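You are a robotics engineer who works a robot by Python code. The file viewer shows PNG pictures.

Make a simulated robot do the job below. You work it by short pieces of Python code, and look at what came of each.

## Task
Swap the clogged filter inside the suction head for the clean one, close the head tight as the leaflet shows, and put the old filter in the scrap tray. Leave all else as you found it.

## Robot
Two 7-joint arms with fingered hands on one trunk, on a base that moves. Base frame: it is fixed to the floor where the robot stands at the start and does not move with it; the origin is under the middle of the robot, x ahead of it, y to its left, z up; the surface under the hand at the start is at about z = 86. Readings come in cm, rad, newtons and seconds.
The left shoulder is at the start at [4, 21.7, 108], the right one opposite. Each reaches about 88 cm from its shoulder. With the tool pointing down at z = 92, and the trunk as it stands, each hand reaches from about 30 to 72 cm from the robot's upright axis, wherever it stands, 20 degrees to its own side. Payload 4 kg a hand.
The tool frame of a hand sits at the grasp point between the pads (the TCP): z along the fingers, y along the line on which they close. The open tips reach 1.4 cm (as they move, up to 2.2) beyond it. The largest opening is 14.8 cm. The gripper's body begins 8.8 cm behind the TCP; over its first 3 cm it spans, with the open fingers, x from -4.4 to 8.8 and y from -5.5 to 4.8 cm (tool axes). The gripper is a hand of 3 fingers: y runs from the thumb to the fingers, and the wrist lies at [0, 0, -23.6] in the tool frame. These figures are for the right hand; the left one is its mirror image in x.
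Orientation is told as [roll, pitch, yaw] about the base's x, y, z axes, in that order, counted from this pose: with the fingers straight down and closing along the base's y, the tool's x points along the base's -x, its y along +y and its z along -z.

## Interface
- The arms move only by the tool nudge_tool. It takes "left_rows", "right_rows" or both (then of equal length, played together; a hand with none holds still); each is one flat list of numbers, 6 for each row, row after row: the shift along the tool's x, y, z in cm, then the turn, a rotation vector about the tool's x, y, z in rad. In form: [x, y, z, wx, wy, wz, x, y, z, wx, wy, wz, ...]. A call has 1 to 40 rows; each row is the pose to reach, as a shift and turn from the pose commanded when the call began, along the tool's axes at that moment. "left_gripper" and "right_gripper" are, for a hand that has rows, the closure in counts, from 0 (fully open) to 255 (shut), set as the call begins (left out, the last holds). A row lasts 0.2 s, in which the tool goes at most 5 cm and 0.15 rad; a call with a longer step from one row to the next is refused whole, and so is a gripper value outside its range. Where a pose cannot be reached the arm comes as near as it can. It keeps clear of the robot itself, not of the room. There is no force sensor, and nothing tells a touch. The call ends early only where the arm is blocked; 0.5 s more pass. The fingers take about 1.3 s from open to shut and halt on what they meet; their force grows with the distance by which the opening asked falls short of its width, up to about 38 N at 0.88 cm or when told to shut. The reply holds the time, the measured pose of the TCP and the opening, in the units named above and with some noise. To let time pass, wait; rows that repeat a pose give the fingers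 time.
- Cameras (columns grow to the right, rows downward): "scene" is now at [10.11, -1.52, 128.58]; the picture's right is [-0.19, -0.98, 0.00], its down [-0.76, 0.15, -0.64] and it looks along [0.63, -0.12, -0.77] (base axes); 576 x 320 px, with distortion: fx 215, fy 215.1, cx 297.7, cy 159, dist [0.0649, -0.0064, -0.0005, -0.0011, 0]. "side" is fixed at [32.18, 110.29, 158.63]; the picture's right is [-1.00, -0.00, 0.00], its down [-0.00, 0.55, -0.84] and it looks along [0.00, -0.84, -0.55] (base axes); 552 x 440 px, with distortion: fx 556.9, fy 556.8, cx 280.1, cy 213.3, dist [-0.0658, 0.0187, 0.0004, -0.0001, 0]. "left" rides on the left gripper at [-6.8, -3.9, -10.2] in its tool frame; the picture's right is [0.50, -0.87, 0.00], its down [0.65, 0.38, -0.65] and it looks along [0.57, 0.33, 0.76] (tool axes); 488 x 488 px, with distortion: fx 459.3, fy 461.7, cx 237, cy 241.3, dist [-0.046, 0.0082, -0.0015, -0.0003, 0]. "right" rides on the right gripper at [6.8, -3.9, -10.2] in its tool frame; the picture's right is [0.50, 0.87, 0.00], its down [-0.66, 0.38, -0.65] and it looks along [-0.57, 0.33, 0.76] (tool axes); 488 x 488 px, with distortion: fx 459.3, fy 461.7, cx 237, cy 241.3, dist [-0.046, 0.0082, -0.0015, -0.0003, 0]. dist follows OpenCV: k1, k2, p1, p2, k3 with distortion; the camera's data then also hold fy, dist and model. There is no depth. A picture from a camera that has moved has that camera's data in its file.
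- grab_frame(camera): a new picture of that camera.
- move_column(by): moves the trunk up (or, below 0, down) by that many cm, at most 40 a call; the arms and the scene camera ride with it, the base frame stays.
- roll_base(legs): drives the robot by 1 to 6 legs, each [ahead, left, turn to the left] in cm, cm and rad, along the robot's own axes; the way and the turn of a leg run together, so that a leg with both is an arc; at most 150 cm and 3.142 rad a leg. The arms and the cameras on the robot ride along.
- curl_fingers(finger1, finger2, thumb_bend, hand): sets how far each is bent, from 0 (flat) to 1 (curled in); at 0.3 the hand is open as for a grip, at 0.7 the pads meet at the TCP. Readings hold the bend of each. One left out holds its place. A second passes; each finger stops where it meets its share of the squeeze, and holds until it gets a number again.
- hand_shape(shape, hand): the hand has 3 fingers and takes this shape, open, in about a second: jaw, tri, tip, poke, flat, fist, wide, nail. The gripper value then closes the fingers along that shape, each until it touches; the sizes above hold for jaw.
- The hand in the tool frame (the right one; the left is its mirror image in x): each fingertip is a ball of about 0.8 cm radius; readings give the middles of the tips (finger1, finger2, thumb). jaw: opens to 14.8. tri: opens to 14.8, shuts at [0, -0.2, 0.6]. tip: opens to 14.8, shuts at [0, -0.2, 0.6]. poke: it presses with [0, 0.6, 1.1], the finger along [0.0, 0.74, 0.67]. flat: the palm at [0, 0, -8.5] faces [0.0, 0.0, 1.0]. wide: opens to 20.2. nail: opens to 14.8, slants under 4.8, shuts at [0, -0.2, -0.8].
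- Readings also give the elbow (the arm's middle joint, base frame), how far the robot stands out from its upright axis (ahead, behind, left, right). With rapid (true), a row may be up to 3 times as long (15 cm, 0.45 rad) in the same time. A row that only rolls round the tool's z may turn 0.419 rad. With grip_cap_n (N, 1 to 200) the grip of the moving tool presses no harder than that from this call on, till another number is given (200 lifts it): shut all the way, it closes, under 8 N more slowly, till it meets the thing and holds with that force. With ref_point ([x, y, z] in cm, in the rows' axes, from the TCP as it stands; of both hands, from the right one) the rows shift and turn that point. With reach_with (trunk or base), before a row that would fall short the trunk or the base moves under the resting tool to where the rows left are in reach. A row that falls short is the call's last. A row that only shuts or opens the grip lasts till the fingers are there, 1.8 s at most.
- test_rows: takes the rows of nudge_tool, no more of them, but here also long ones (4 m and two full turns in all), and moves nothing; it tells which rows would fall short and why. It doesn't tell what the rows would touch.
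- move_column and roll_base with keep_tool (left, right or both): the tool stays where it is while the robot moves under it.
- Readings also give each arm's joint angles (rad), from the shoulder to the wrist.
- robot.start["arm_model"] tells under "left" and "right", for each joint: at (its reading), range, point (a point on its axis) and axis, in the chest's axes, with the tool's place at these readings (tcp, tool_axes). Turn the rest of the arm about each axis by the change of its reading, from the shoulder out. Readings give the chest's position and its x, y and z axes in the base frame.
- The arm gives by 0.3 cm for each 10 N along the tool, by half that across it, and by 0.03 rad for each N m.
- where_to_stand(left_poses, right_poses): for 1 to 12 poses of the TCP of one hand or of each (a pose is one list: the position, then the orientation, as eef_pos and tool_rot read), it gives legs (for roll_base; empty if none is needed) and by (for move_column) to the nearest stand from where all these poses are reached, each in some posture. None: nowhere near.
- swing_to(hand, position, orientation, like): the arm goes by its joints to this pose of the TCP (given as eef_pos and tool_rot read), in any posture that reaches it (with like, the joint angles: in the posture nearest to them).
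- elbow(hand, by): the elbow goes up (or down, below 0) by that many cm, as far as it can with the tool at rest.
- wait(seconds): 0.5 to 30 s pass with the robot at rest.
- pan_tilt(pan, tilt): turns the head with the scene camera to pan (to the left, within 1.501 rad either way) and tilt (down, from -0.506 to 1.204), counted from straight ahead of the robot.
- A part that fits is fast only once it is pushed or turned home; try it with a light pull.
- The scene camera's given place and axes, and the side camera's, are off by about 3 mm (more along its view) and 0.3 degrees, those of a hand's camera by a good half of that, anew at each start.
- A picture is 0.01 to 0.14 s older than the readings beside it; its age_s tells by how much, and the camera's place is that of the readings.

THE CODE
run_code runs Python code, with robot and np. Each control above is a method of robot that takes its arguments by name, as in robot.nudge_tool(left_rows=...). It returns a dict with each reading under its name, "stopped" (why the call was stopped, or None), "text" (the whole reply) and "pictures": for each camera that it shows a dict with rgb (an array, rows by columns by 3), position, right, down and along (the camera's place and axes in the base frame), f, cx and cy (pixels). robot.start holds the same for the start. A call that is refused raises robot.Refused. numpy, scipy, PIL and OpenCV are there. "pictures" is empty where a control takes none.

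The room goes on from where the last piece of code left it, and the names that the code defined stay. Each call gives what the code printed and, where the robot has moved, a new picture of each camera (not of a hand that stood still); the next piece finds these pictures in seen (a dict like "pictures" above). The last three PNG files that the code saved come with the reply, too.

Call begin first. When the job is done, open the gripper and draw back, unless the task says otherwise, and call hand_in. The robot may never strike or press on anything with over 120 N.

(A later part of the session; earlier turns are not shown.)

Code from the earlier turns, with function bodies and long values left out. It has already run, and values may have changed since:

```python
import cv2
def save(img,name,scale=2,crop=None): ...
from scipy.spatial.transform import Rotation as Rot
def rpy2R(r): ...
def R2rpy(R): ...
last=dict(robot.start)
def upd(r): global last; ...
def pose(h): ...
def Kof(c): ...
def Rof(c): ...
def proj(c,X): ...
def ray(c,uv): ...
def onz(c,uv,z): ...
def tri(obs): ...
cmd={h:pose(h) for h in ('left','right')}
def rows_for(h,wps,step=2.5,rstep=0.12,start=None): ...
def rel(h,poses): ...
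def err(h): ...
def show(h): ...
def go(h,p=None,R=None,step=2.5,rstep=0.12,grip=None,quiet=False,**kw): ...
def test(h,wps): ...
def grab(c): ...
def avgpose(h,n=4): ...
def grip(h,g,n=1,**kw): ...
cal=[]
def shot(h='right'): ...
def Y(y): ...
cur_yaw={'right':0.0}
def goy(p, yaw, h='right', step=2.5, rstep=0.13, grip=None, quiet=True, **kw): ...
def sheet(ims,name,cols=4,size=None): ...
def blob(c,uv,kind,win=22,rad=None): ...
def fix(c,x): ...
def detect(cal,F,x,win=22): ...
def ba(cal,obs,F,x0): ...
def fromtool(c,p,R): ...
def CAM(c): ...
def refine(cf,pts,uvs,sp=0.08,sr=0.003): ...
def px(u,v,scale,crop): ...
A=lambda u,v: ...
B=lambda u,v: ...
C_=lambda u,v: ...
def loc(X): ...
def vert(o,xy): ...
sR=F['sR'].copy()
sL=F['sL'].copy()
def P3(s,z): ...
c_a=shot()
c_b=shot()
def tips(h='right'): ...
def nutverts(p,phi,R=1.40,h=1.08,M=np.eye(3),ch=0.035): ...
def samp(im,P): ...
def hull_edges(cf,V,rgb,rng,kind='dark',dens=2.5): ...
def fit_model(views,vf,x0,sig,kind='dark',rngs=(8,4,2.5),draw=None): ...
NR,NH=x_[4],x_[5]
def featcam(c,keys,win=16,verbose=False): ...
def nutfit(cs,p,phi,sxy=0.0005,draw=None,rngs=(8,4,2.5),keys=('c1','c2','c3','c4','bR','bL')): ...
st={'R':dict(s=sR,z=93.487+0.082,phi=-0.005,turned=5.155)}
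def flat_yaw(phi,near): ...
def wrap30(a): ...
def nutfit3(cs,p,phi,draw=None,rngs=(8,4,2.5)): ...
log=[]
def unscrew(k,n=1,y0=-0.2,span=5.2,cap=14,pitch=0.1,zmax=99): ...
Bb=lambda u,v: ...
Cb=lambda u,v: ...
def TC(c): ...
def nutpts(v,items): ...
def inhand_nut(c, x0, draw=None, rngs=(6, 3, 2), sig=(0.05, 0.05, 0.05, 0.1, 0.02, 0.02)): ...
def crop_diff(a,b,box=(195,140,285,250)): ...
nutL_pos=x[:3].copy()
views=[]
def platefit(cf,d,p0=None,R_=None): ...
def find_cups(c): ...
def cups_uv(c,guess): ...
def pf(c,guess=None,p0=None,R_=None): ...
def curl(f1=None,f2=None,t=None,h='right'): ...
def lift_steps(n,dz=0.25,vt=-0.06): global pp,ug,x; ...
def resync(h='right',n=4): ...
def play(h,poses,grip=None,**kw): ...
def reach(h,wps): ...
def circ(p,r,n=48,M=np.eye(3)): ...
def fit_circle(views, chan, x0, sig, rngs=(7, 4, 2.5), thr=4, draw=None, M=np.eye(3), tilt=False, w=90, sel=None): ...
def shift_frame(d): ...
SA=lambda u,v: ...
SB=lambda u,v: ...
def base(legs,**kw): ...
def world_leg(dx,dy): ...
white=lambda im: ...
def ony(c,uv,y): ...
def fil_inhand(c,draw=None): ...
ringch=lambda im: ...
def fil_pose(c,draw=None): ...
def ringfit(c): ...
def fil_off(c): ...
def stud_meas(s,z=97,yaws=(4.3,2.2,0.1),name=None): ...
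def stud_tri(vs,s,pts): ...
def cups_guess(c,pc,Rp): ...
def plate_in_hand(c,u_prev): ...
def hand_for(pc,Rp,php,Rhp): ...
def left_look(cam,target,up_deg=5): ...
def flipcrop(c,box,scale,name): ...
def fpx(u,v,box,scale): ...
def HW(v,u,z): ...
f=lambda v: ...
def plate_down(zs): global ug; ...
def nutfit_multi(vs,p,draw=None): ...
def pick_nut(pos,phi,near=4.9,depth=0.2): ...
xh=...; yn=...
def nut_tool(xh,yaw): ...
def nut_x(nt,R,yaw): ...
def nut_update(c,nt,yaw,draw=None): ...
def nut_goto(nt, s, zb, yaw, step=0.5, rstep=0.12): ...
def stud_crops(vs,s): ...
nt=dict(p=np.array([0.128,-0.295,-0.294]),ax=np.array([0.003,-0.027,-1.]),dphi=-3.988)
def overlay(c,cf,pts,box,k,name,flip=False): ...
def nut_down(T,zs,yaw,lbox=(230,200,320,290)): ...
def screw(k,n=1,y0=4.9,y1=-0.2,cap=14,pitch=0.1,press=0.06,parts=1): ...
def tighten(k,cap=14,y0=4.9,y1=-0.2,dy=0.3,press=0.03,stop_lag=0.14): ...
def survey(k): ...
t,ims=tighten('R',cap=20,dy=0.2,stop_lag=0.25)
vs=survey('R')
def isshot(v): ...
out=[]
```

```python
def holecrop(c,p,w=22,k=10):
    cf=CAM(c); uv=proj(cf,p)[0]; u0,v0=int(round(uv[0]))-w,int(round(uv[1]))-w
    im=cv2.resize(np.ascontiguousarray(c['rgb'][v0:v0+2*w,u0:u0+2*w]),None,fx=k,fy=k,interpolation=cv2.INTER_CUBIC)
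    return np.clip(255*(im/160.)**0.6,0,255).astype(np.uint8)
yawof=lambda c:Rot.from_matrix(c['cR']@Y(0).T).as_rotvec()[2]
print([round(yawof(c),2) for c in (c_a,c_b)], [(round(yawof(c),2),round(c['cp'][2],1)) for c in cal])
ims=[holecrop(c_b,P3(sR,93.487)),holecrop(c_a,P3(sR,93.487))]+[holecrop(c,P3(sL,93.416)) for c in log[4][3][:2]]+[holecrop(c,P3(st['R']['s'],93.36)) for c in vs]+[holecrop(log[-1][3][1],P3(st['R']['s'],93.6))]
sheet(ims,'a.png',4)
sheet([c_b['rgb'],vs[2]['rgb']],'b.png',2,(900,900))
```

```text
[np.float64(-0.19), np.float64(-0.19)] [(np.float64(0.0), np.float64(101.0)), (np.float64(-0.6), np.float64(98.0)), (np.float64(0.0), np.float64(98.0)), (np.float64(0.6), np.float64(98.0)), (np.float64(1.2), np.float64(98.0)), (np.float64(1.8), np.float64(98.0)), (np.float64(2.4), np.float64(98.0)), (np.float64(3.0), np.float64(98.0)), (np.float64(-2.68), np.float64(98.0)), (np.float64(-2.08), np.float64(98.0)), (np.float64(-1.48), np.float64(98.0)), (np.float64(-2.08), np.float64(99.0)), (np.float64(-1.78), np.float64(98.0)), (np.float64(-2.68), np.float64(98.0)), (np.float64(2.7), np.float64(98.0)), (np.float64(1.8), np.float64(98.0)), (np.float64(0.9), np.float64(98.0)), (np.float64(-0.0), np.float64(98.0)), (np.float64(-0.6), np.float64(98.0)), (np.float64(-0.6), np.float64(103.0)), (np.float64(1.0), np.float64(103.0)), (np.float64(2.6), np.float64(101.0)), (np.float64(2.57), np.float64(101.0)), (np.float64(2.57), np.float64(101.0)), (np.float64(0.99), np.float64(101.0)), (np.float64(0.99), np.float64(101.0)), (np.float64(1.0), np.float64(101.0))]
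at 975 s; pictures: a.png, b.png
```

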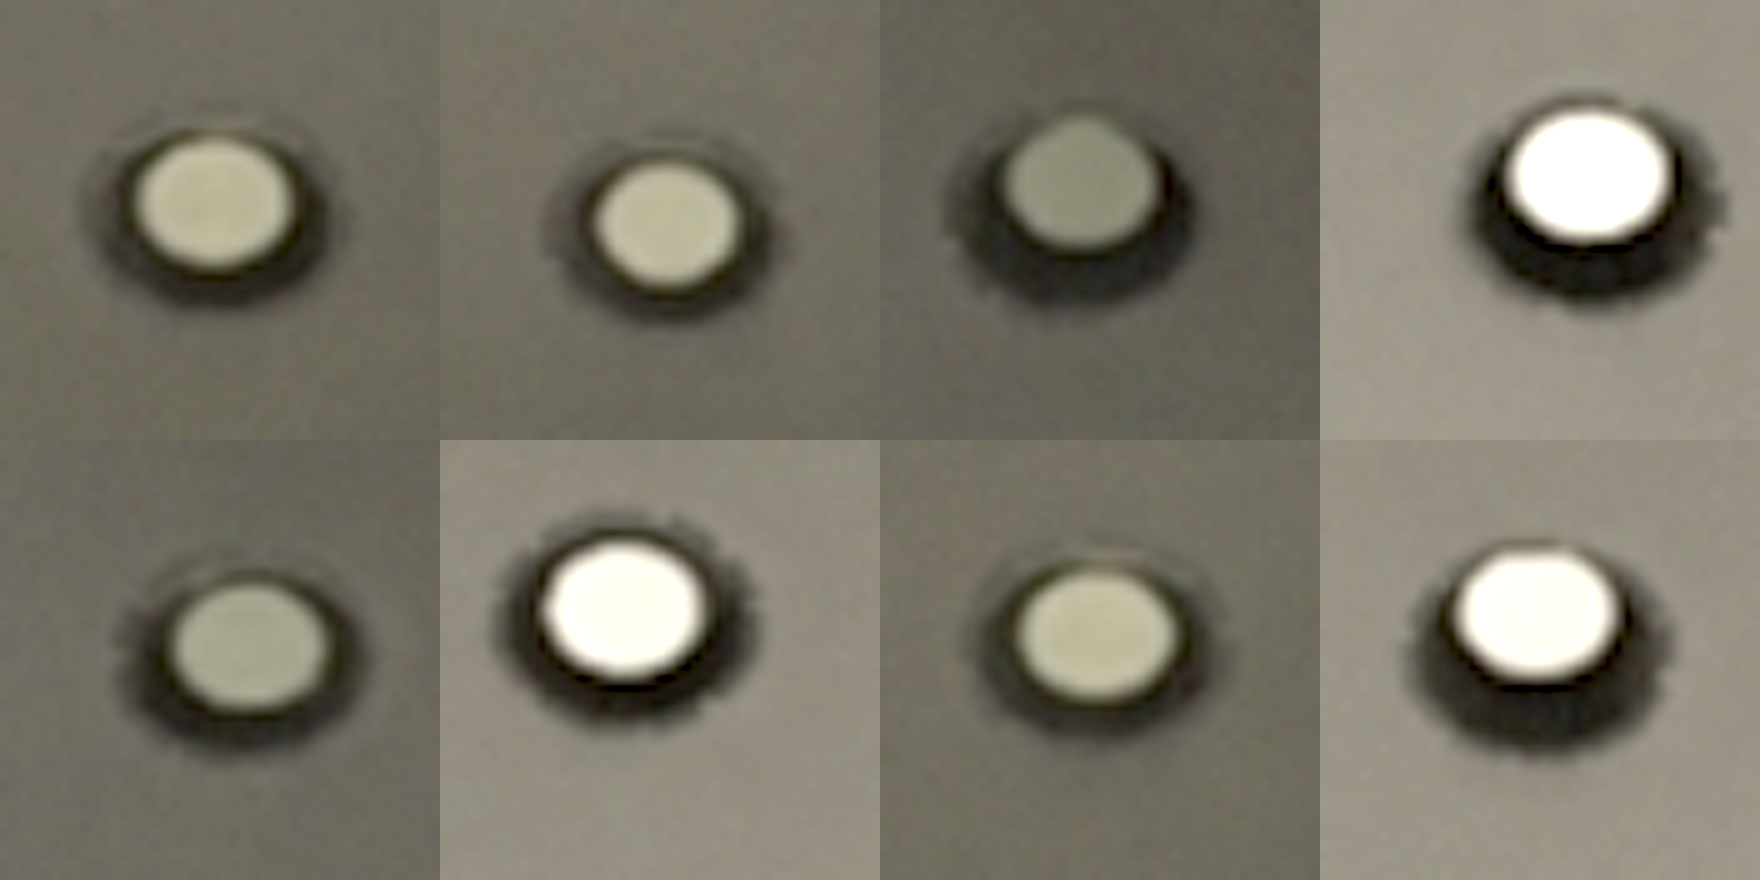

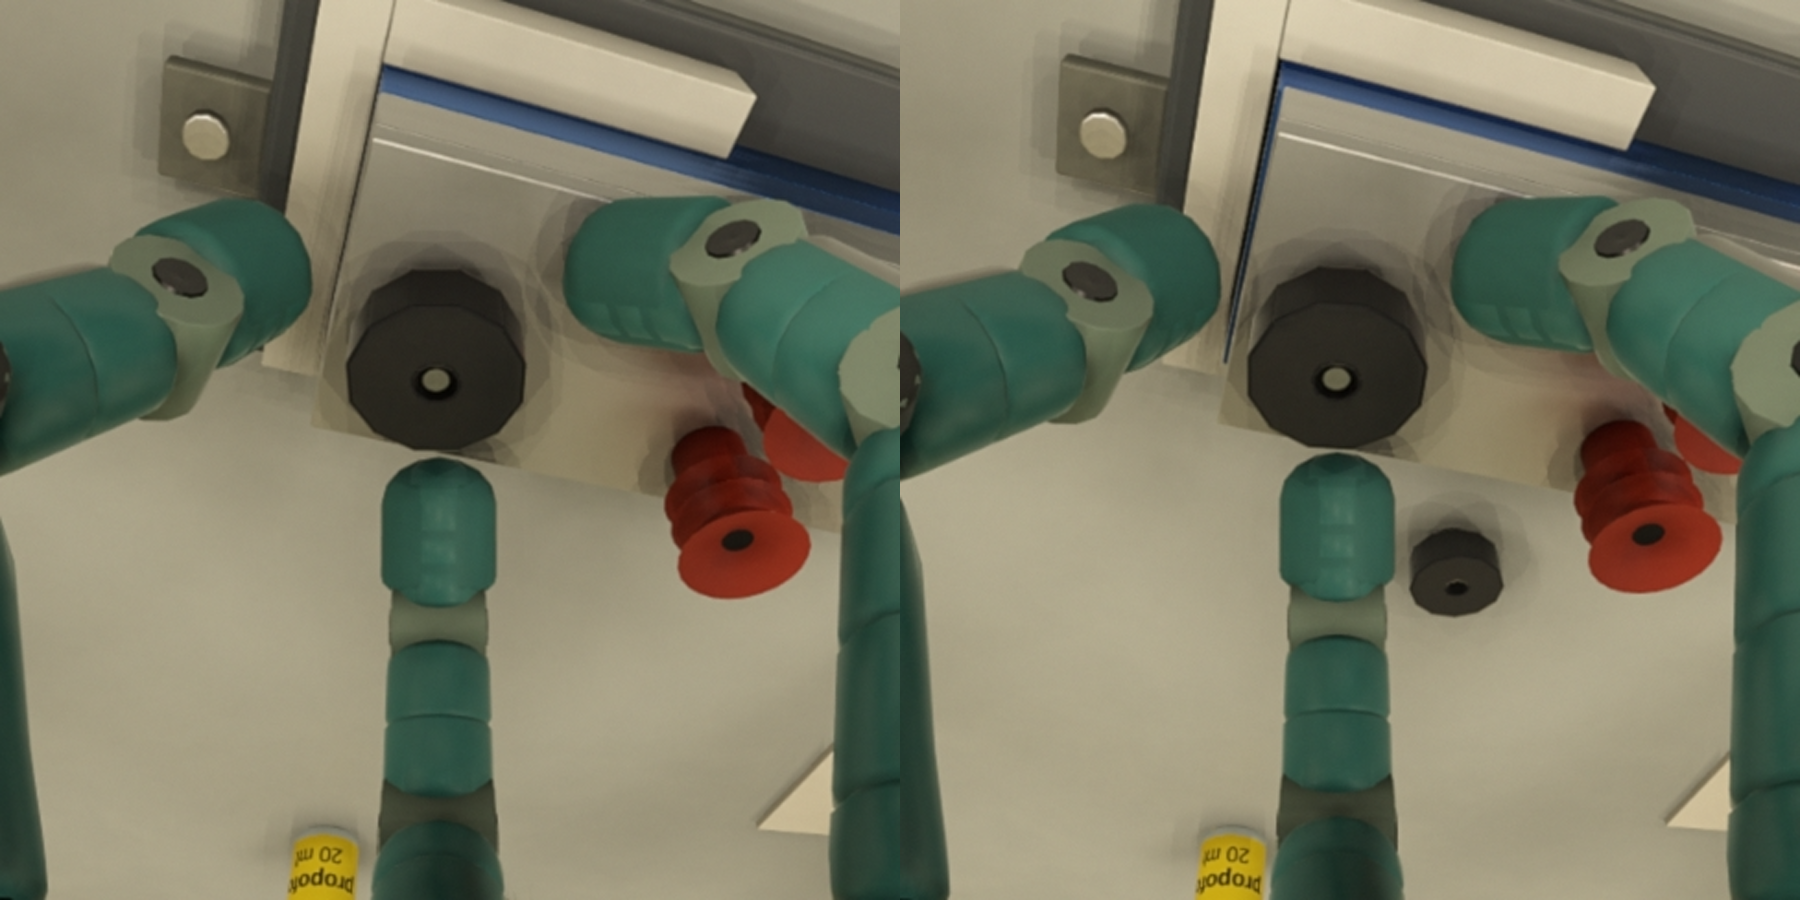

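```python
from scipy.ndimage import gaussian_filter
def studdepth(c,p,show=None):
    # fit: hole mouth (radius rh at nut top) and stud tip disc (radius rs, depth d below top), in the picture
    cf=CAM(c); uv=proj(cf,p)[0]; w=20; u0,v0=int(round(uv[0]))-w,int(round(uv[1]))-w
    im=c['rgb'][v0:v0+2*w,u0:u0+2*w].astype(float).mean(2)
    J=np.array([(proj(cf,p+0.1*np.eye(3)[i])[0]-uv)/0.1 for i in range(3)]).T
    Ai=np.linalg.inv(J[:,:2]); vv,uu=np.mgrid[0:2*w,0:2*w]
    m=im>(im.max()+np.median(im))/2; c0=np.array([uu[m].mean(),vv[m].mean()])
    wt=np.clip((im-np.median(im))/(np.percentile(im[m],60)-np.median(im)),0,1)*(np.hypot(uu-c0[0],vv-c0[1])<10)
    cs=np.array([(uu*wt).sum(),(vv*wt).sum()])/wt.sum()
    return cs+[u0,v0],J
def topfit(c,p,phi):
    x,nn,ee=fit_model([CAM(c)],lambda v:nutverts(v[:3],v[3],NR,NH),[*p,phi],[.3,.3,.001,.3],rngs=(8,4,2.5,2))
    return x,nn,ee
def depth(c,p,phi):
    x,nn,ee=topfit(c,p,phi); cs,J=studdepth(c,x[:3]); d=cs-proj(CAM(c),x[:3])[0]
    ez=J[:,2]; dep=-(d@ez)/(ez@ez); lat=d+dep*ez
    return round(dep,3),np.round(lat,2),nn,round(ee,2),round(wrap30(x[3]),3)
print('orig R',depth(c_b,P3(sR,93.487),0.075),depth(c_a,P3(sR,93.487),0.075))
for c in cal[1:19]: print('cal',round(yawof(c),2),depth(c,P3(sR,93.487),0.075))
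for c in vs: print('now',round(yawof(c),2),depth(c,P3(st['R']['s'],93.40),0.0))
for l in log[-3:]: print(round(l[1]/6.283,2),[depth(c,l[2][:3],l[2][3])[0] for c in l[3]])
for l in log[4:7]: print('L',round(l[1]/6.283,2),[depth(c,l[2][:3],l[2][3])[0] for c in l[3]])
for c in views: print('origL',round(yawof(c),2),depth(c,P3(sL,93.45),0.075))
```

```text
orig R (np.float64(0.139), array([-0.21,  0.  ]), 110, 0.18, np.float64(0.076)) (np.float64(0.13), array([-0.18,  0.  ]), 104, 0.02, np.float64(0.073))
cal -0.6 (np.float64(0.134), array([-0.16, -0.  ]), 92, 0.23, np.float64(0.067))
cal 0.0 (np.float64(0.129), array([-0.12, -0.  ]), 96, 0.23, np.float64(0.075))
cal 0.6 (np.float64(0.134), array([-0.09, -0.  ]), 93, 0.03, np.float64(0.076))
cal 1.2 (np.float64(0.132), array([0.06, 0.  ]), 95, 0.2, np.float64(0.083))
cal 1.8 (np.float64(0.14), array([-0.14, -0.  ]), 94, 0.21, np.float64(0.073))
cal 2.4 (np.float64(0.131), array([ 0.13, -0.  ]), 90, 0.02, np.float64(0.074))
cal 3.0 (np.float64(0.128), array([-0.05,  0.  ]), 83, 0.01, np.float64(0.071))
cal -2.68 (np.float64(-0.732), array([-11.35,   0.3 ]), 80, 0.21, np.float64(0.062))
cal -2.08 (np.float64(0.147), array([ 0.04, -0.  ]), 82, 0.03, np.float64(0.074))
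cal -1.48 (np.float64(0.148), array([-0.03,  0.  ]), 84, 0.25, np.float64(0.058))
cal -2.08 (np.float64(0.132), array([-0.07,  0.  ]), 68, 0.21, np.float64(0.072))
cal -1.78 (np.float64(0.022), array([1.42, 0.15]), 40, 0.33, np.float64(-0.008))
cal -2.68 (np.float64(0.124), array([-0.09,  0.03]), 53, 0.23, np.float64(0.083))
numpy/_core/fromnumeric.py:3860: RuntimeWarning: Mean of empty slice.
  return _methods._mean(a, axis=axis, dtype=dtype,
numpy/_core/_methods.py:144: RuntimeWarning: invalid value encountered in scalar divide
  ret = ret.dtype.type(ret / rcount)
Traceback (most recent call last):
  File "code95", line 20, in <module>
    for c in cal[1:19]: print('cal',round(yawof(c),2),depth(c,P3(sR,93.487),0.075))
                                                      ~~~~~^^^^^^^^^^^^^^^^^^^^^^^
  File "code95", line 16, in depth
    x,nn,ee=topfit(c,p,phi); cs,J=studdepth(c,x[:3]); d=cs-proj(CAM(c),x[:3])[0]
                                  ~~~~~~~~~^^^^^^^^^
  File "code95", line 8, in studdepth
    m=im>(im.max()+np.median(im))/2; c0=np.array([uu[m].mean(),vv[m].mean()])
          ~~~~~~^^
ValueError: zero-size array to reduction operation maximum which has no identity
at 975 s; pictures: none, as the robot has not moved
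```

```python
def dsafe(c,p,phi):
    try:
        d=depth(c,p,phi); return float(d[0]),[float(q) for q in d[1]],d[2],d[3],float(d[4])
    except Exception as e: return (None,)
for c in vs: print('now',round(yawof(c),2),dsafe(c,P3(st['R']['s'],93.40),0.0))
for l in log[-3:]: print(round(l[1]/6.283,2),[dsafe(c,l[2][:3],l[2][3])[0] for c in l[3]])
for l in log[4:7]: print('L',round(l[1]/6.283,2),[dsafe(c,l[2][:3],l[2][3])[0] for c in l[3]])
for c in views: print('origL',round(yawof(c),2),dsafe(c,P3(sL,93.45),0.075))
```

```text
now -1.53 (0.134, [0.01, -0.0], 111, 0.29, -0.018)
now 2.4 (0.139, [-0.1, -0.0], 111, 0.39, 0.004)
now -0.2 (0.136, [-0.21, 0.0], 113, 0.25, -0.015)
-0.83 [0.662, 0.36, -0.469]
-1.58 [0.415, 0.316, 0.352]
-2.32 [0.257, 0.255, 0.263]
L 0.82 [0.216, 0.216, 0.206]
L 1.65 [0.287, 0.286, 0.294]
L 2.5 [0.04, 0.363, 0.661]
origL -0.0 (1.154, [-8.03, 0.29], 14, 0.74, 0.08)
origL 2.1 (0.053, [-0.12, 0.0], 0, nan, 0.075)
origL -2.08 (-0.435, [-14.2, 0.07], 0, nan, 0.075)
origL -2.08 (None,)
origL 2.1 (-0.481, [9.72, 5.5], 0, nan, 0.075)
origL 0.0 (None,)
at 975 s; pictures: none, as the robot has not moved
```

```python
def snug(k,cap=20,ya0=3.0,dy=0.15,nmax=8,tq=0.028,dz=0.0):
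    S_=st[k]; ims=[]; ya=flat_yaw(S_['phi'],ya0)
    goy(P3(S_['s'],S_['z']+dz),ya,rstep=0.25); e0=err('right')[1][2]
    grip('right',255,2,grip_cap_n=cap); c=shot()
    xh,nn,ee=inhand_nut(c,[0,0,-dz,S_['phi'],0,0],rngs=(6,3,2)); ph=xh[3]; ph0=ph; y=ya; stall=0
    print('gripped',xh,nn,round(ee,2),'gap',last['right_finger_gap'],'e0',e0)
    for i in range(nmax):
        y-=dy; goy(None,y,rstep=0.08); cg=shot(); best=None
        for l in (0,0.5*dy,dy):
            q=inhand_nut(cg,[*xh[:3],ph-l,0,0],rngs=(6,3,2))
            if best is None or q[1]/(q[2]+0.2)>best[1]/(best[2]+0.2): best=q
        xh,nn,ee=best; d=-(wrap30(xh[3]-ph+dy/2)-dy/2); ph-=d; e=err('right')
        print('  yaw %.2f'%y,'nut moved %.3f total %.3f'%(d,ph0-ph),xh[:3],nn,round(ee,2),'gap',last['right_finger_gap'],'err',e[0],e[1])
        ims.append(cg['rgb'][80:330,110:360])
        stall=stall+1 if d<0.25*dy else 0
        if e[1][2]>tq or stall>=3: break
    S_['turned']+=ph0-ph; S_['phi']=wrap30(ph); grip('right',185,2)
    return ims
st['R']['s'][:2]=[42.38,-15.63]; st['R']['z']=93.42; st['R']['phi']=-0.015
ims=snug('R'); sheet(ims,'b.png',4,(400,400))
c=shot(); print(dsafe(c,P3(st['R']['s'],93.40),st['R']['phi']),st['R'])
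```

```text
gripped [-0.015  0.089 -0.055 -0.001 -0.001 -0.014] 53 0.03 gap 2.43 e0 -0.0027932620662873904
  yaw 2.71 nut moved 0.006 total 0.006 [ 0.071  0.067 -0.077] 54 0.04 gap 2.43 err [-0.11 -0.01  0.19] [-0.004 -0.001  0.001]
  yaw 2.56 nut moved 0.018 total 0.023 [ 0.161  0.027 -0.075] 54 0.01 gap 2.45 err [-0.16 -0.05  0.27] [-0.007  0.001  0.015]
  yaw 2.41 nut moved 0.018 total 0.041 [ 0.146 -0.009 -0.06 ] 51 0.03 gap 2.44 err [-0.13 -0.01  0.27] [-0.002  0.001  0.018]
(0.149, [0.12, 0.0], 111, 0.4, -0.061) {'s': array([ 42.38, -15.63,  93.35]), 'z': 93.42, 'phi': np.float64(-0.04245317793161654), 'turned': np.float64(24.69152479461699), 'z0': np.float64(93.78543270747663)}
at 986 s; pictures: scene, right, side, b.png
```

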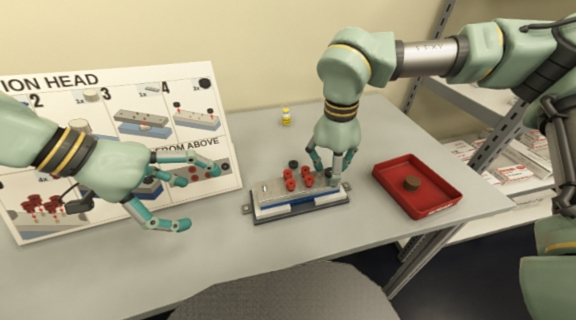

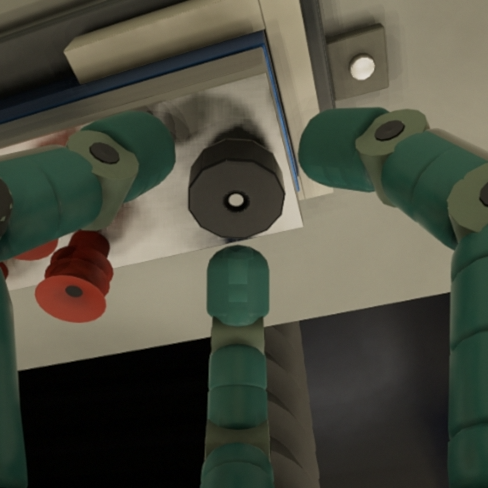

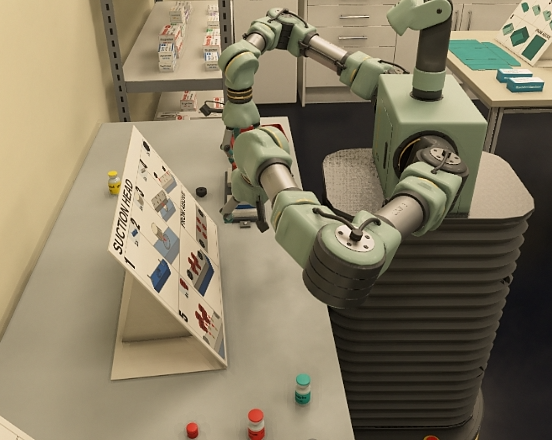

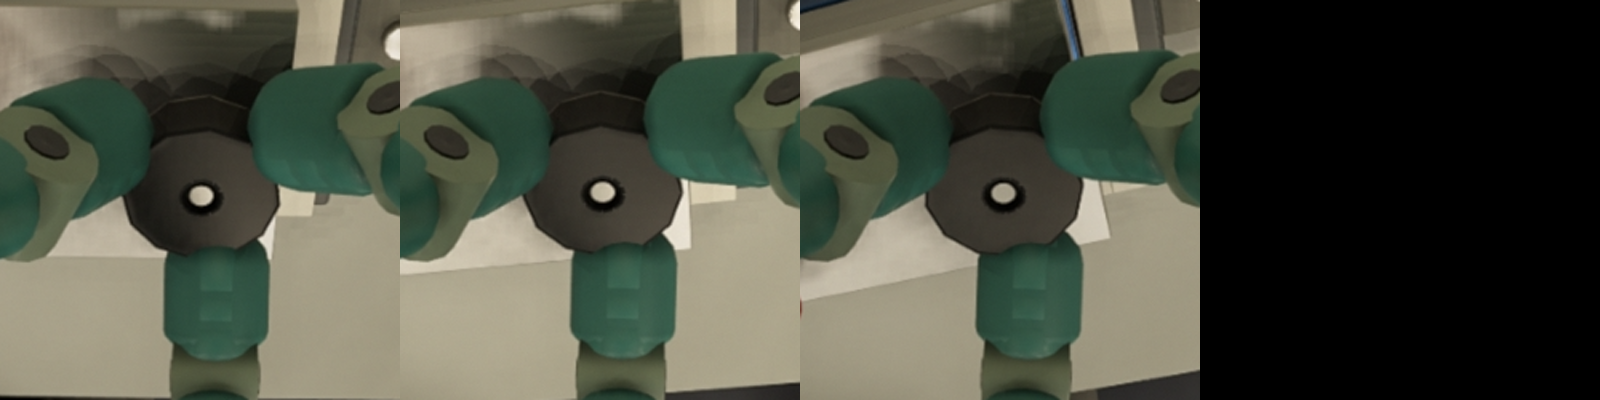

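```python
goy(P3(st['R']['s'],99.0),cur_yaw['right'])
pl=cmd['left'][0]+np.array([-0.7,10,1.5]); print(reach('left',[(pl,cmd['left'][1])]))
go('left',pl)
goy(P3(nutL_pos,99.0),2.4)
vs=[]
goy(P3(nutL_pos,91.5),2.4); vs.append(shot())
cl=grab('left'); flipcrop(cl,(100,100,400,400),3,'b.png')
print(nutL_pos,err('right'))
```

```text
True
left pos [37.91 22.88 99.42] rot [0.377 0.564 2.408] gap 9.5 err [0.024 0.061 0.15 ] [-0.005  0.001 -0.005] t 988.3
[52.597 -8.56  87.731] (array([-0.107,  0.28 ,  0.22 ]), array([-0.002, -0.002, -0.001]))
at 991 s; pictures: scene, right, left, side, b.png
```

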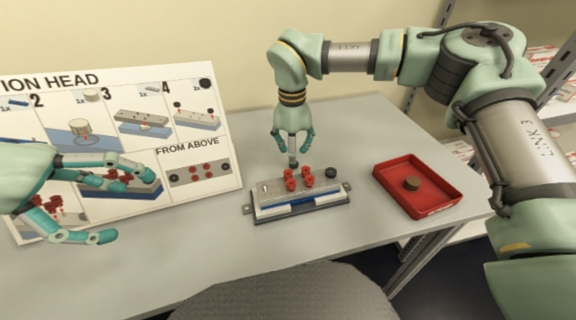

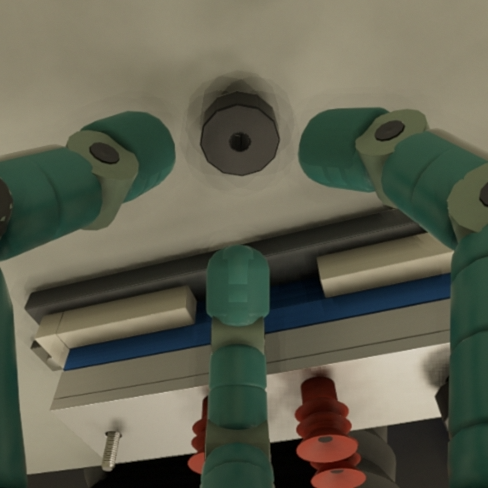

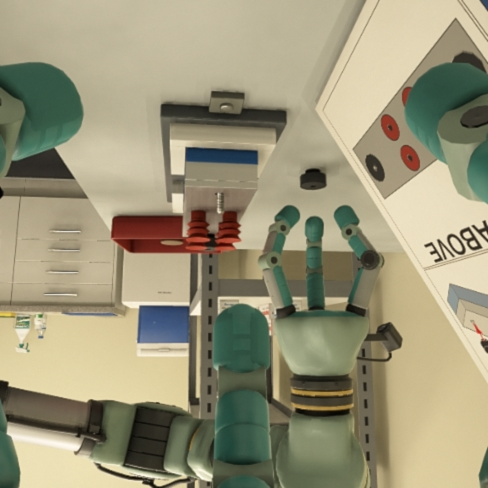

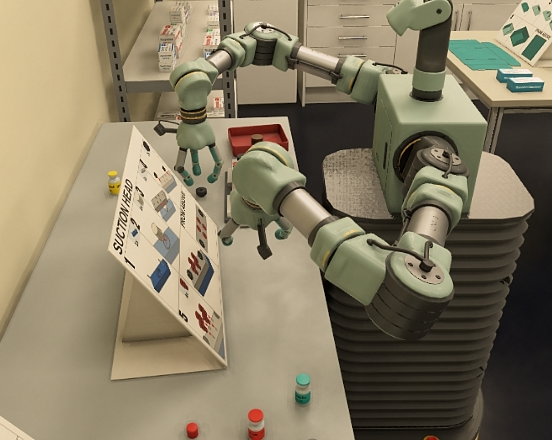

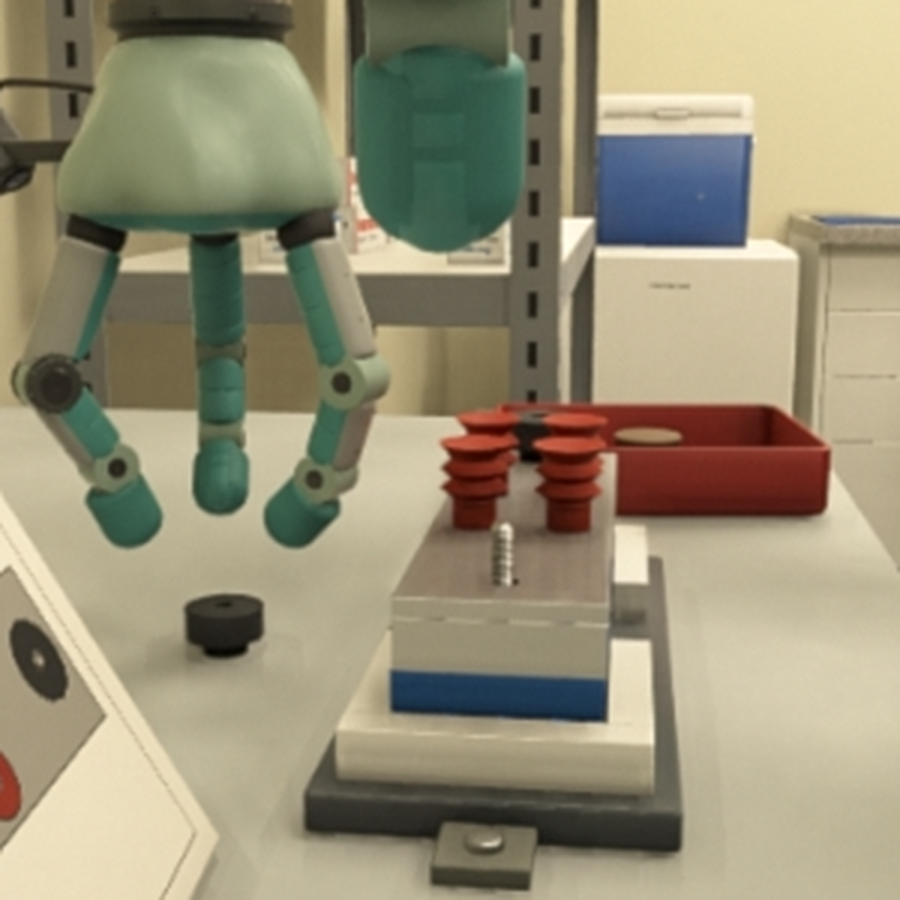

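```python
goy(None,1.2,rstep=0.25); vs.append(shot()); goy(None,3.6,rstep=0.25); vs.append(shot())
x,nn,ee=nutfit_multi(vs,nutL_pos,draw='a.png'); print(x,nn,ee)
```

```text
[52.448 -8.565 87.545  0.39 ] 285 0.3008867053947276
at 995 s; pictures: scene, right, side, a.png
```

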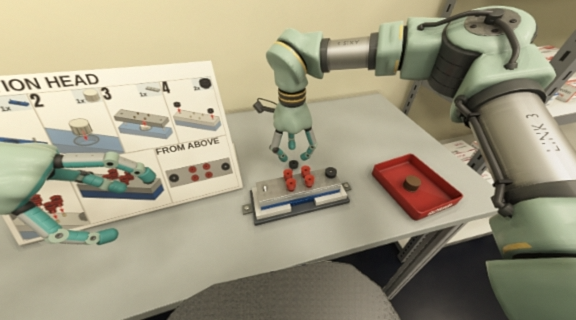

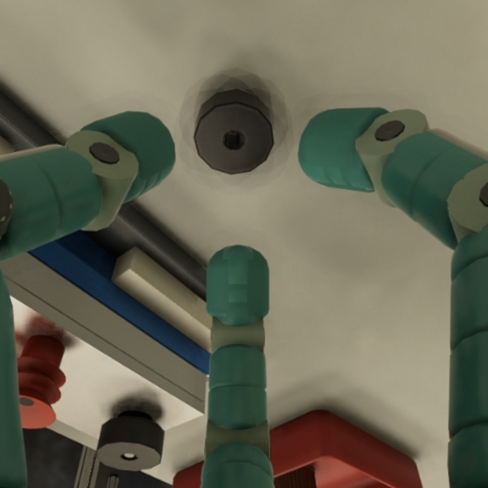

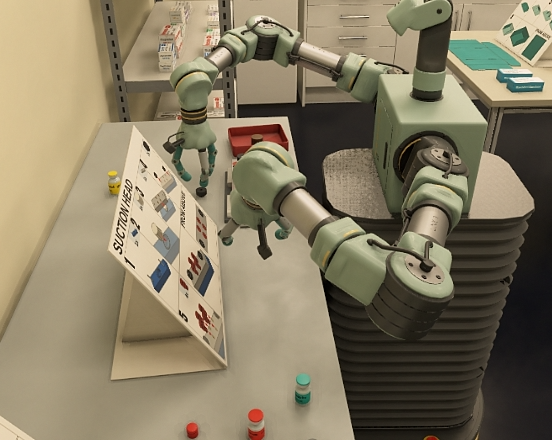

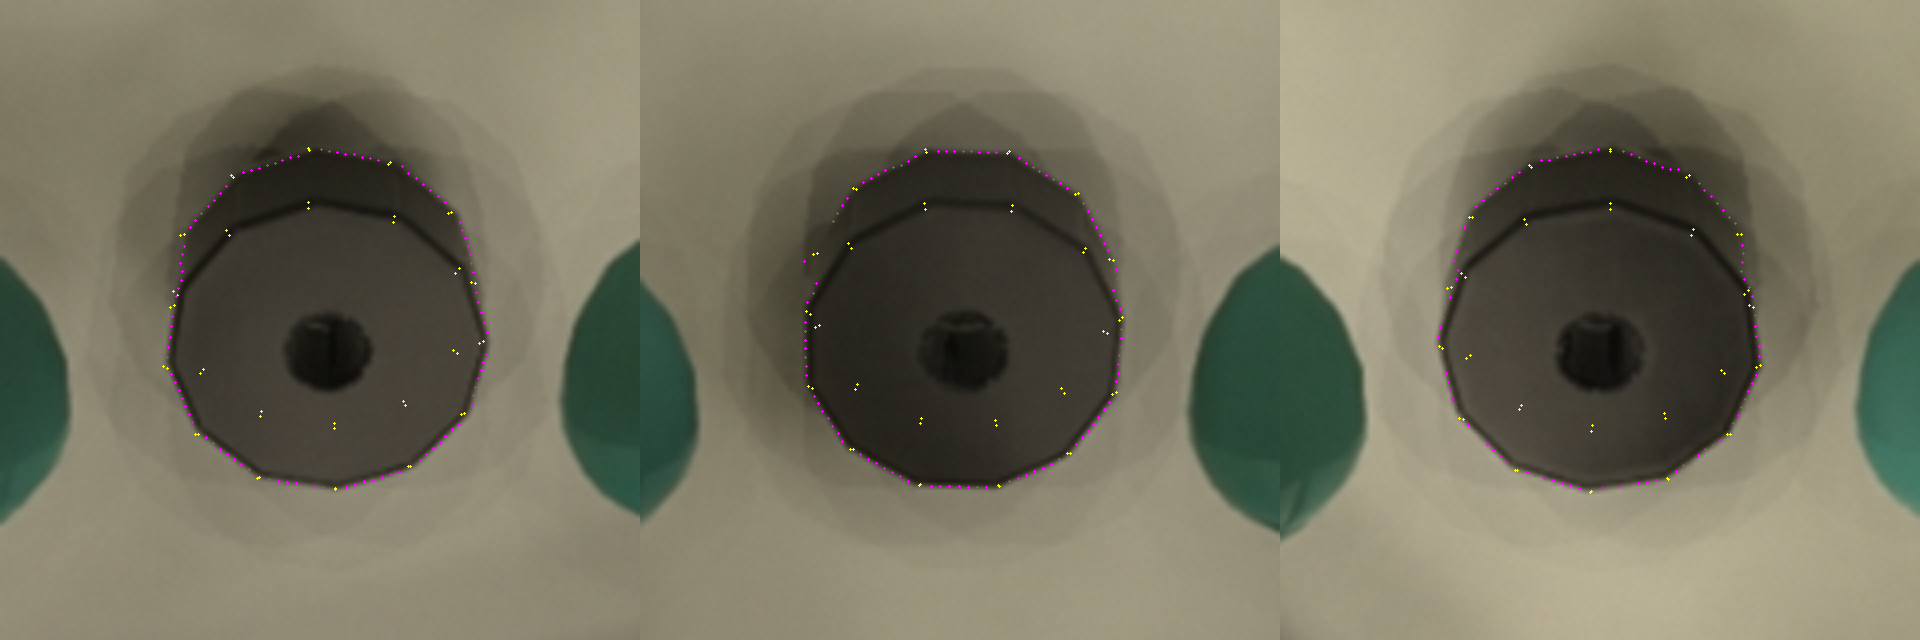

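```python
xh,yn=pick_nut(np.array([x[0],x[1],87.58]),x[3],near=2.9); nt=nut_tool(xh,yn); print(nt,yn)
```

```text
Traceback (most recent call last):
  File "code100", line 1, in <module>
    xh,yn=pick_nut(np.array([x[0],x[1],87.58]),x[3],near=2.9); nt=nut_tool(xh,yn); print(nt,yn)
          ~~~~~~~~^^^^^^^^^^^^^^^^^^^^^^^^^^^^^^^^^^^^^^^^^^^
  File "code80", line 10, in pick_nut
    y=flat_yaw(phi,near); goy(P3(pos,pos[2]+2.5),y,rstep=0.2); goy(P3(pos,pos[2]-depth),y,step=0.5); c=shot()
                          ~~~^^^^^^^^^^^^^^^^^^^^^^^^^^^^^^^^
  File "code7", line 9, in goy
    r=play(h,rows_for(h,wps,step,rstep),grip,**kw)
  File "code41", line 23, in play
    r=upd(robot.nudge_tool(**a,**kw)); cmd[h]=ch[-1]
          ~~~~~~~~~~~~~~~~^^^^^^^^^^
Refused: row 1 steps farther than a row can; nothing moved
at 995 s; pictures: scene, side
```

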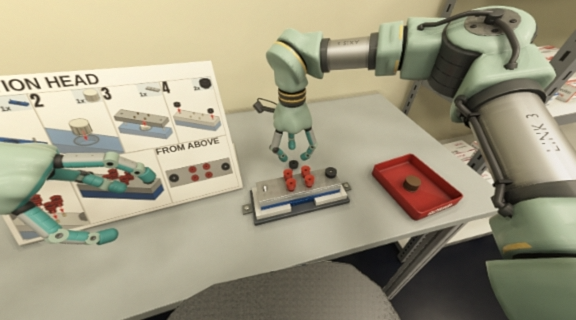

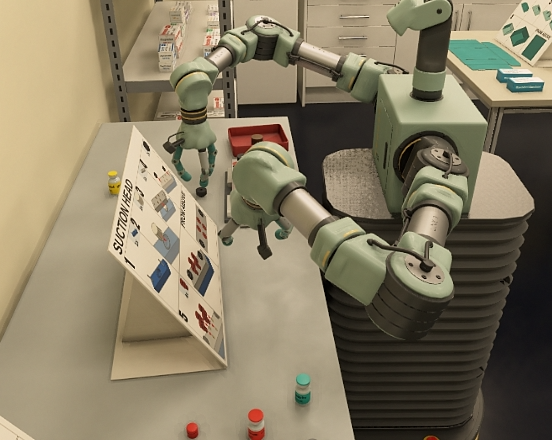

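```python
pos=np.array([x[0],x[1],87.58]); ph=x[3]
goy(None,flat_yaw(ph,2.9),rstep=0.2)
xh,yn=pick_nut(pos,ph,near=2.9); nt=nut_tool(xh,yn); print(nt,yn)
```

```text
at depth [52.529 -8.476 87.58   0.368] 103 0.2083317619202172 [-0.098 -0.035  0.2  ]
[ 1.55  0.79  0.25 -1.63  0.91  0.46  0.03 -1.89  0.35]
held [-0.096  0.122  0.302  0.451 -0.024 -0.03 ] 57 0.05566477422040776
0.5 [-0.087  0.117  0.317  0.446 -0.023 -0.034] 57 0.012673582994955333 [ 1.55  0.79  0.25 -1.63  0.91  0.46  0.03 -1.89  0.35]
2.0 [-0.076  0.096  0.322  0.437 -0.016 -0.028] 58 0.009582955404097215 [ 1.55  0.79  0.25 -1.63  0.91  0.46  0.03 -1.89  0.35]
{'p': array([-0.107, -0.06 , -0.322]), 'ax': array([-0.032, -0.004, -0.999]), 'dphi': np.float64(-2.3094496892800995)} 2.7466384258919465
at 1004 s; pictures: scene, right, side, a.png
```

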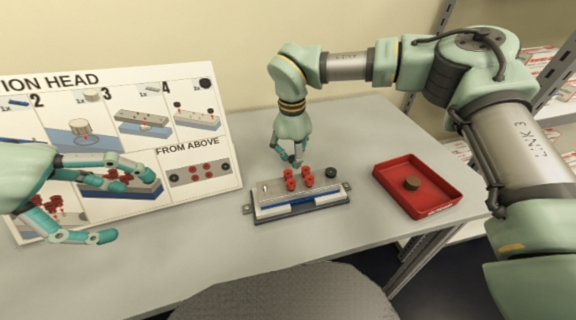

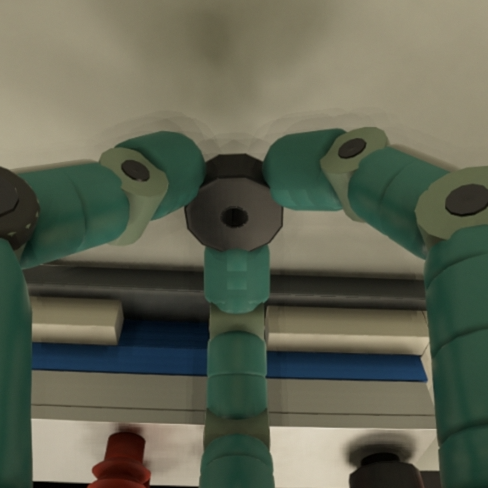

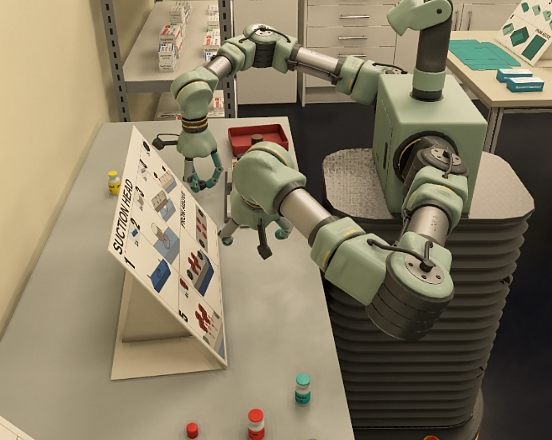

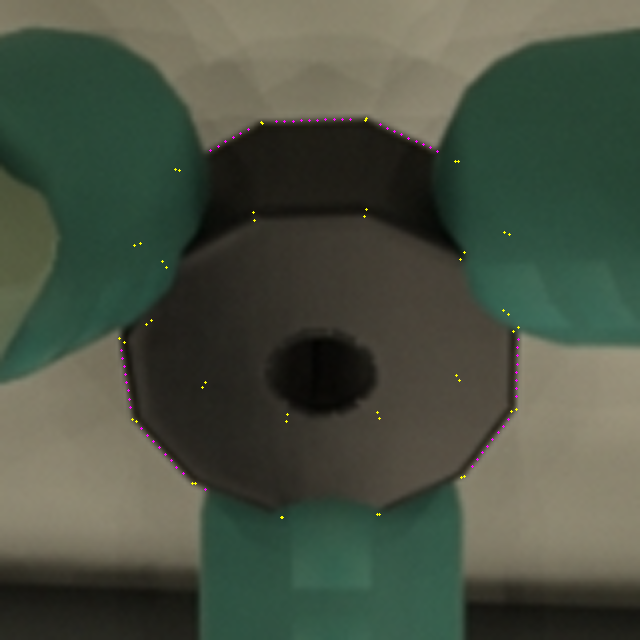

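```python
goy(P3(cmd['right'][0],98.2),yn,step=1.2)
nut_goto(nt,sL,96.6,yn,step=1.2)
vs=[]
for y in (1.7,3.7,2.7):
    nut_goto(nt,sL,96.6,y,rstep=0.12); vs.append(shot())
nt,nn,ee=nut_update(vs[-1],nt,2.7); print(nt,nn,ee,err('right'))
sheet(stud_crops(vs,sL),'a.png',3)
cl=grab('left'); flipcrop(cl,(180,170,340,330),6,'b.png')
```

```text
{'p': array([-0.099, -0.051, -0.331]), 'ax': array([-0.013, -0.01 , -1.   ]), 'dphi': np.float64(-2.2986121270634907)} 58 0.02 (array([-0.153,  0.024,  0.163]), array([-0.   , -0.003,  0.001]))
at 1018 s; pictures: scene, right, side, a.png, b.png
```

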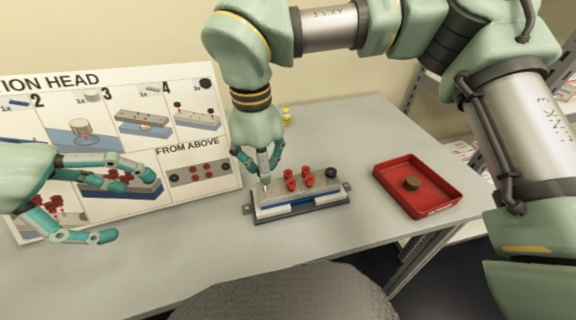

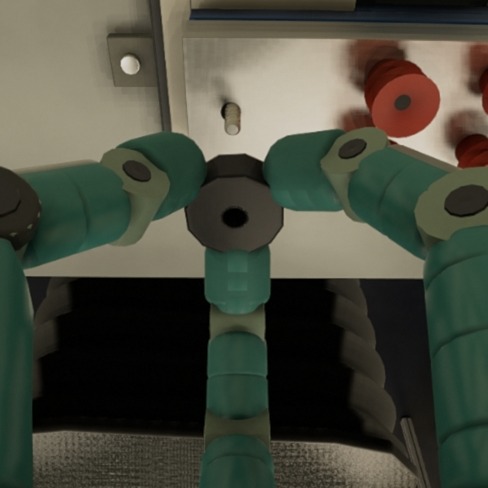

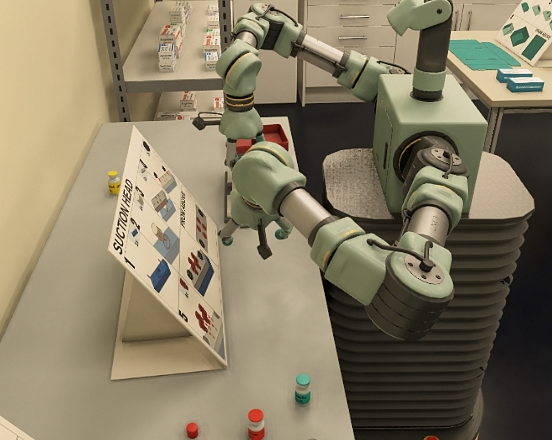

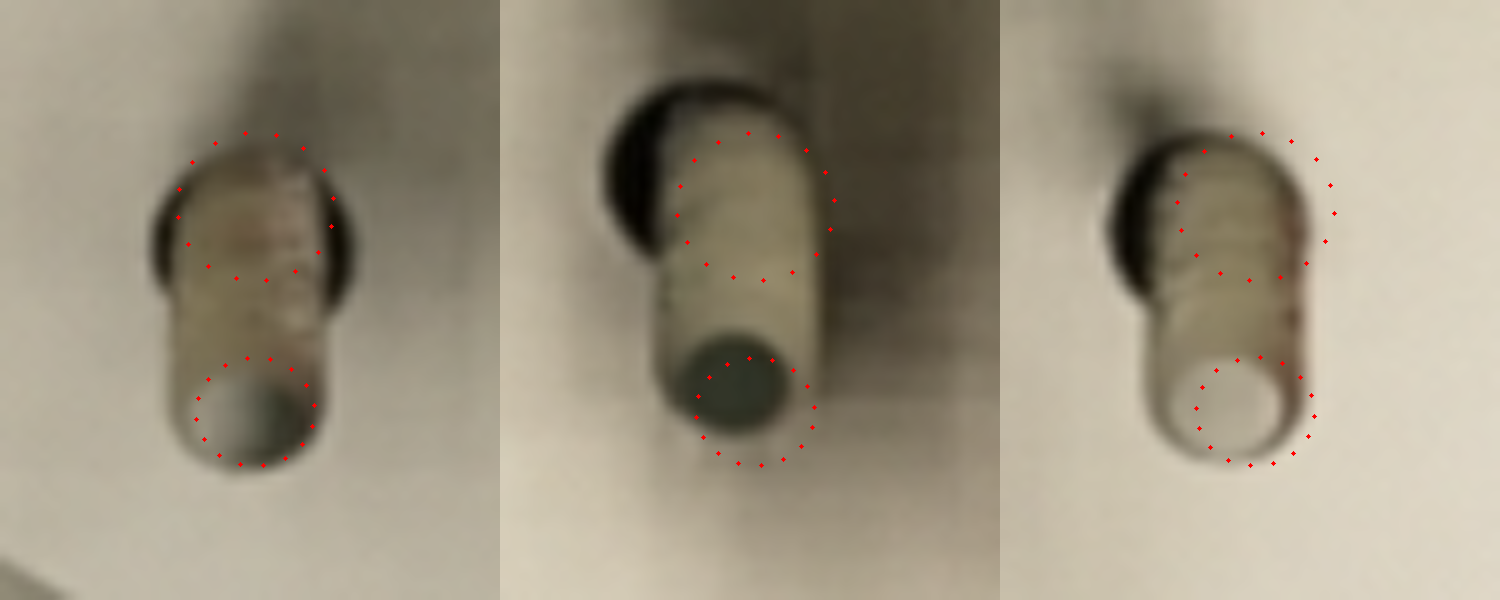

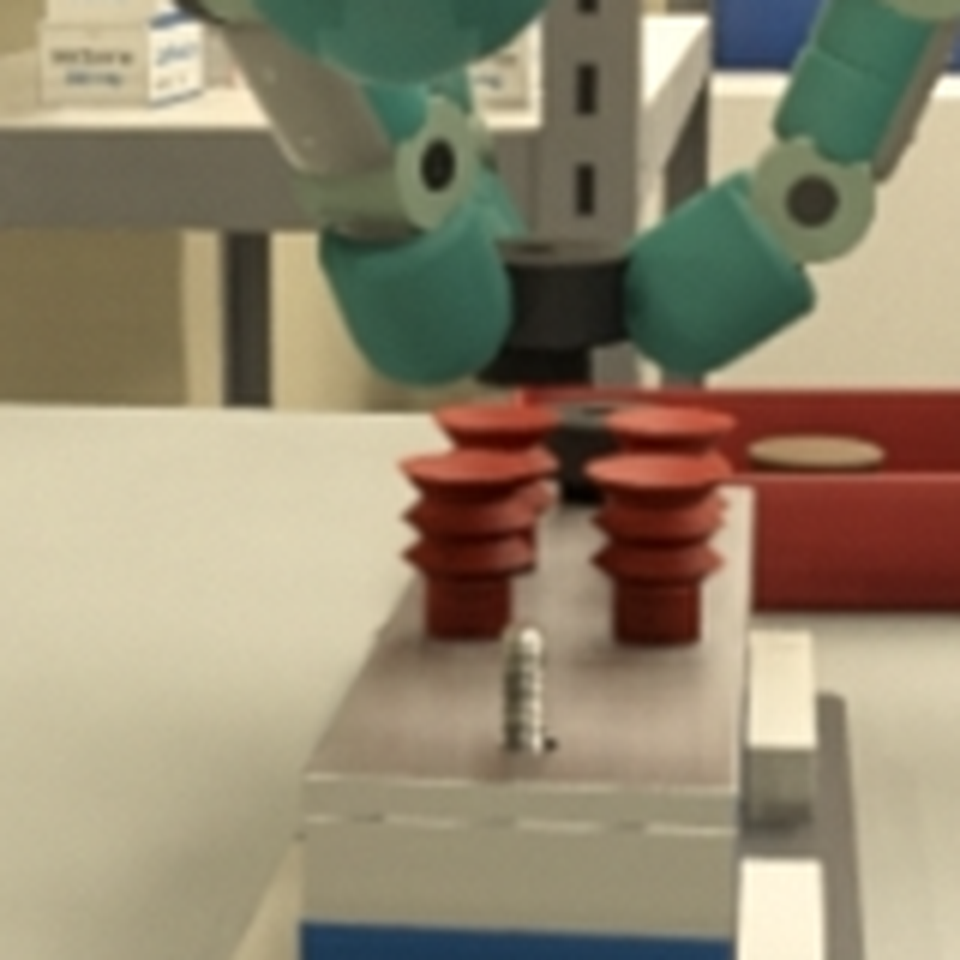

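```python
XL=stud_tri(vs,sL,[(248,415),(233,383),(225,408)]); print(XL)
XL=np.array(XL[0] if isinstance(XL,tuple) else XL); print(XL-sL)
cf=CAM(vs[2]); uv=proj(cf,sL)[0]; q=onz(cf,px(225,408,10,(int(uv[0])-25,int(uv[1])-40)),93.36); print('same-yaw',q-sL)
```

```text
(array([41.236, -0.086, 93.238]), array([0.019, 0.007, 0.02 ]))
[-0.042  0.088 -0.119]
same-yaw [0.008 0.107 0.002]
at 1018 s; pictures: none, as the robot has not moved
```

```python
TL=sL+[-0.02,0.10,0]
nut_goto(nt,TL,95.6,2.7,step=0.5); c=shot(); nt,nn,ee=nut_update(c,nt,2.7)
cr=stud_crops([c],TL)
nut_goto(nt,TL,93.8,2.7,step=0.4); c=shot(); nt,nn,ee=nut_update(c,nt,2.7); print(nt,nn,ee,err('right'))
cl=grab('left'); flipcrop(cl,(230,230,310,310),12,'b.png'); sheet(cr,'a.png',1)
```

```text
{'p': array([-0.099, -0.068, -0.313]), 'ax': array([-0.014, -0.018, -1.   ]), 'dphi': np.float64(-2.2977663518667644)} 57 0.1 (array([-0.043, -0.004,  0.233]), array([-0.   , -0.003,  0.003]))
at 1021 s; pictures: scene, right, side, b.png, a.png
```

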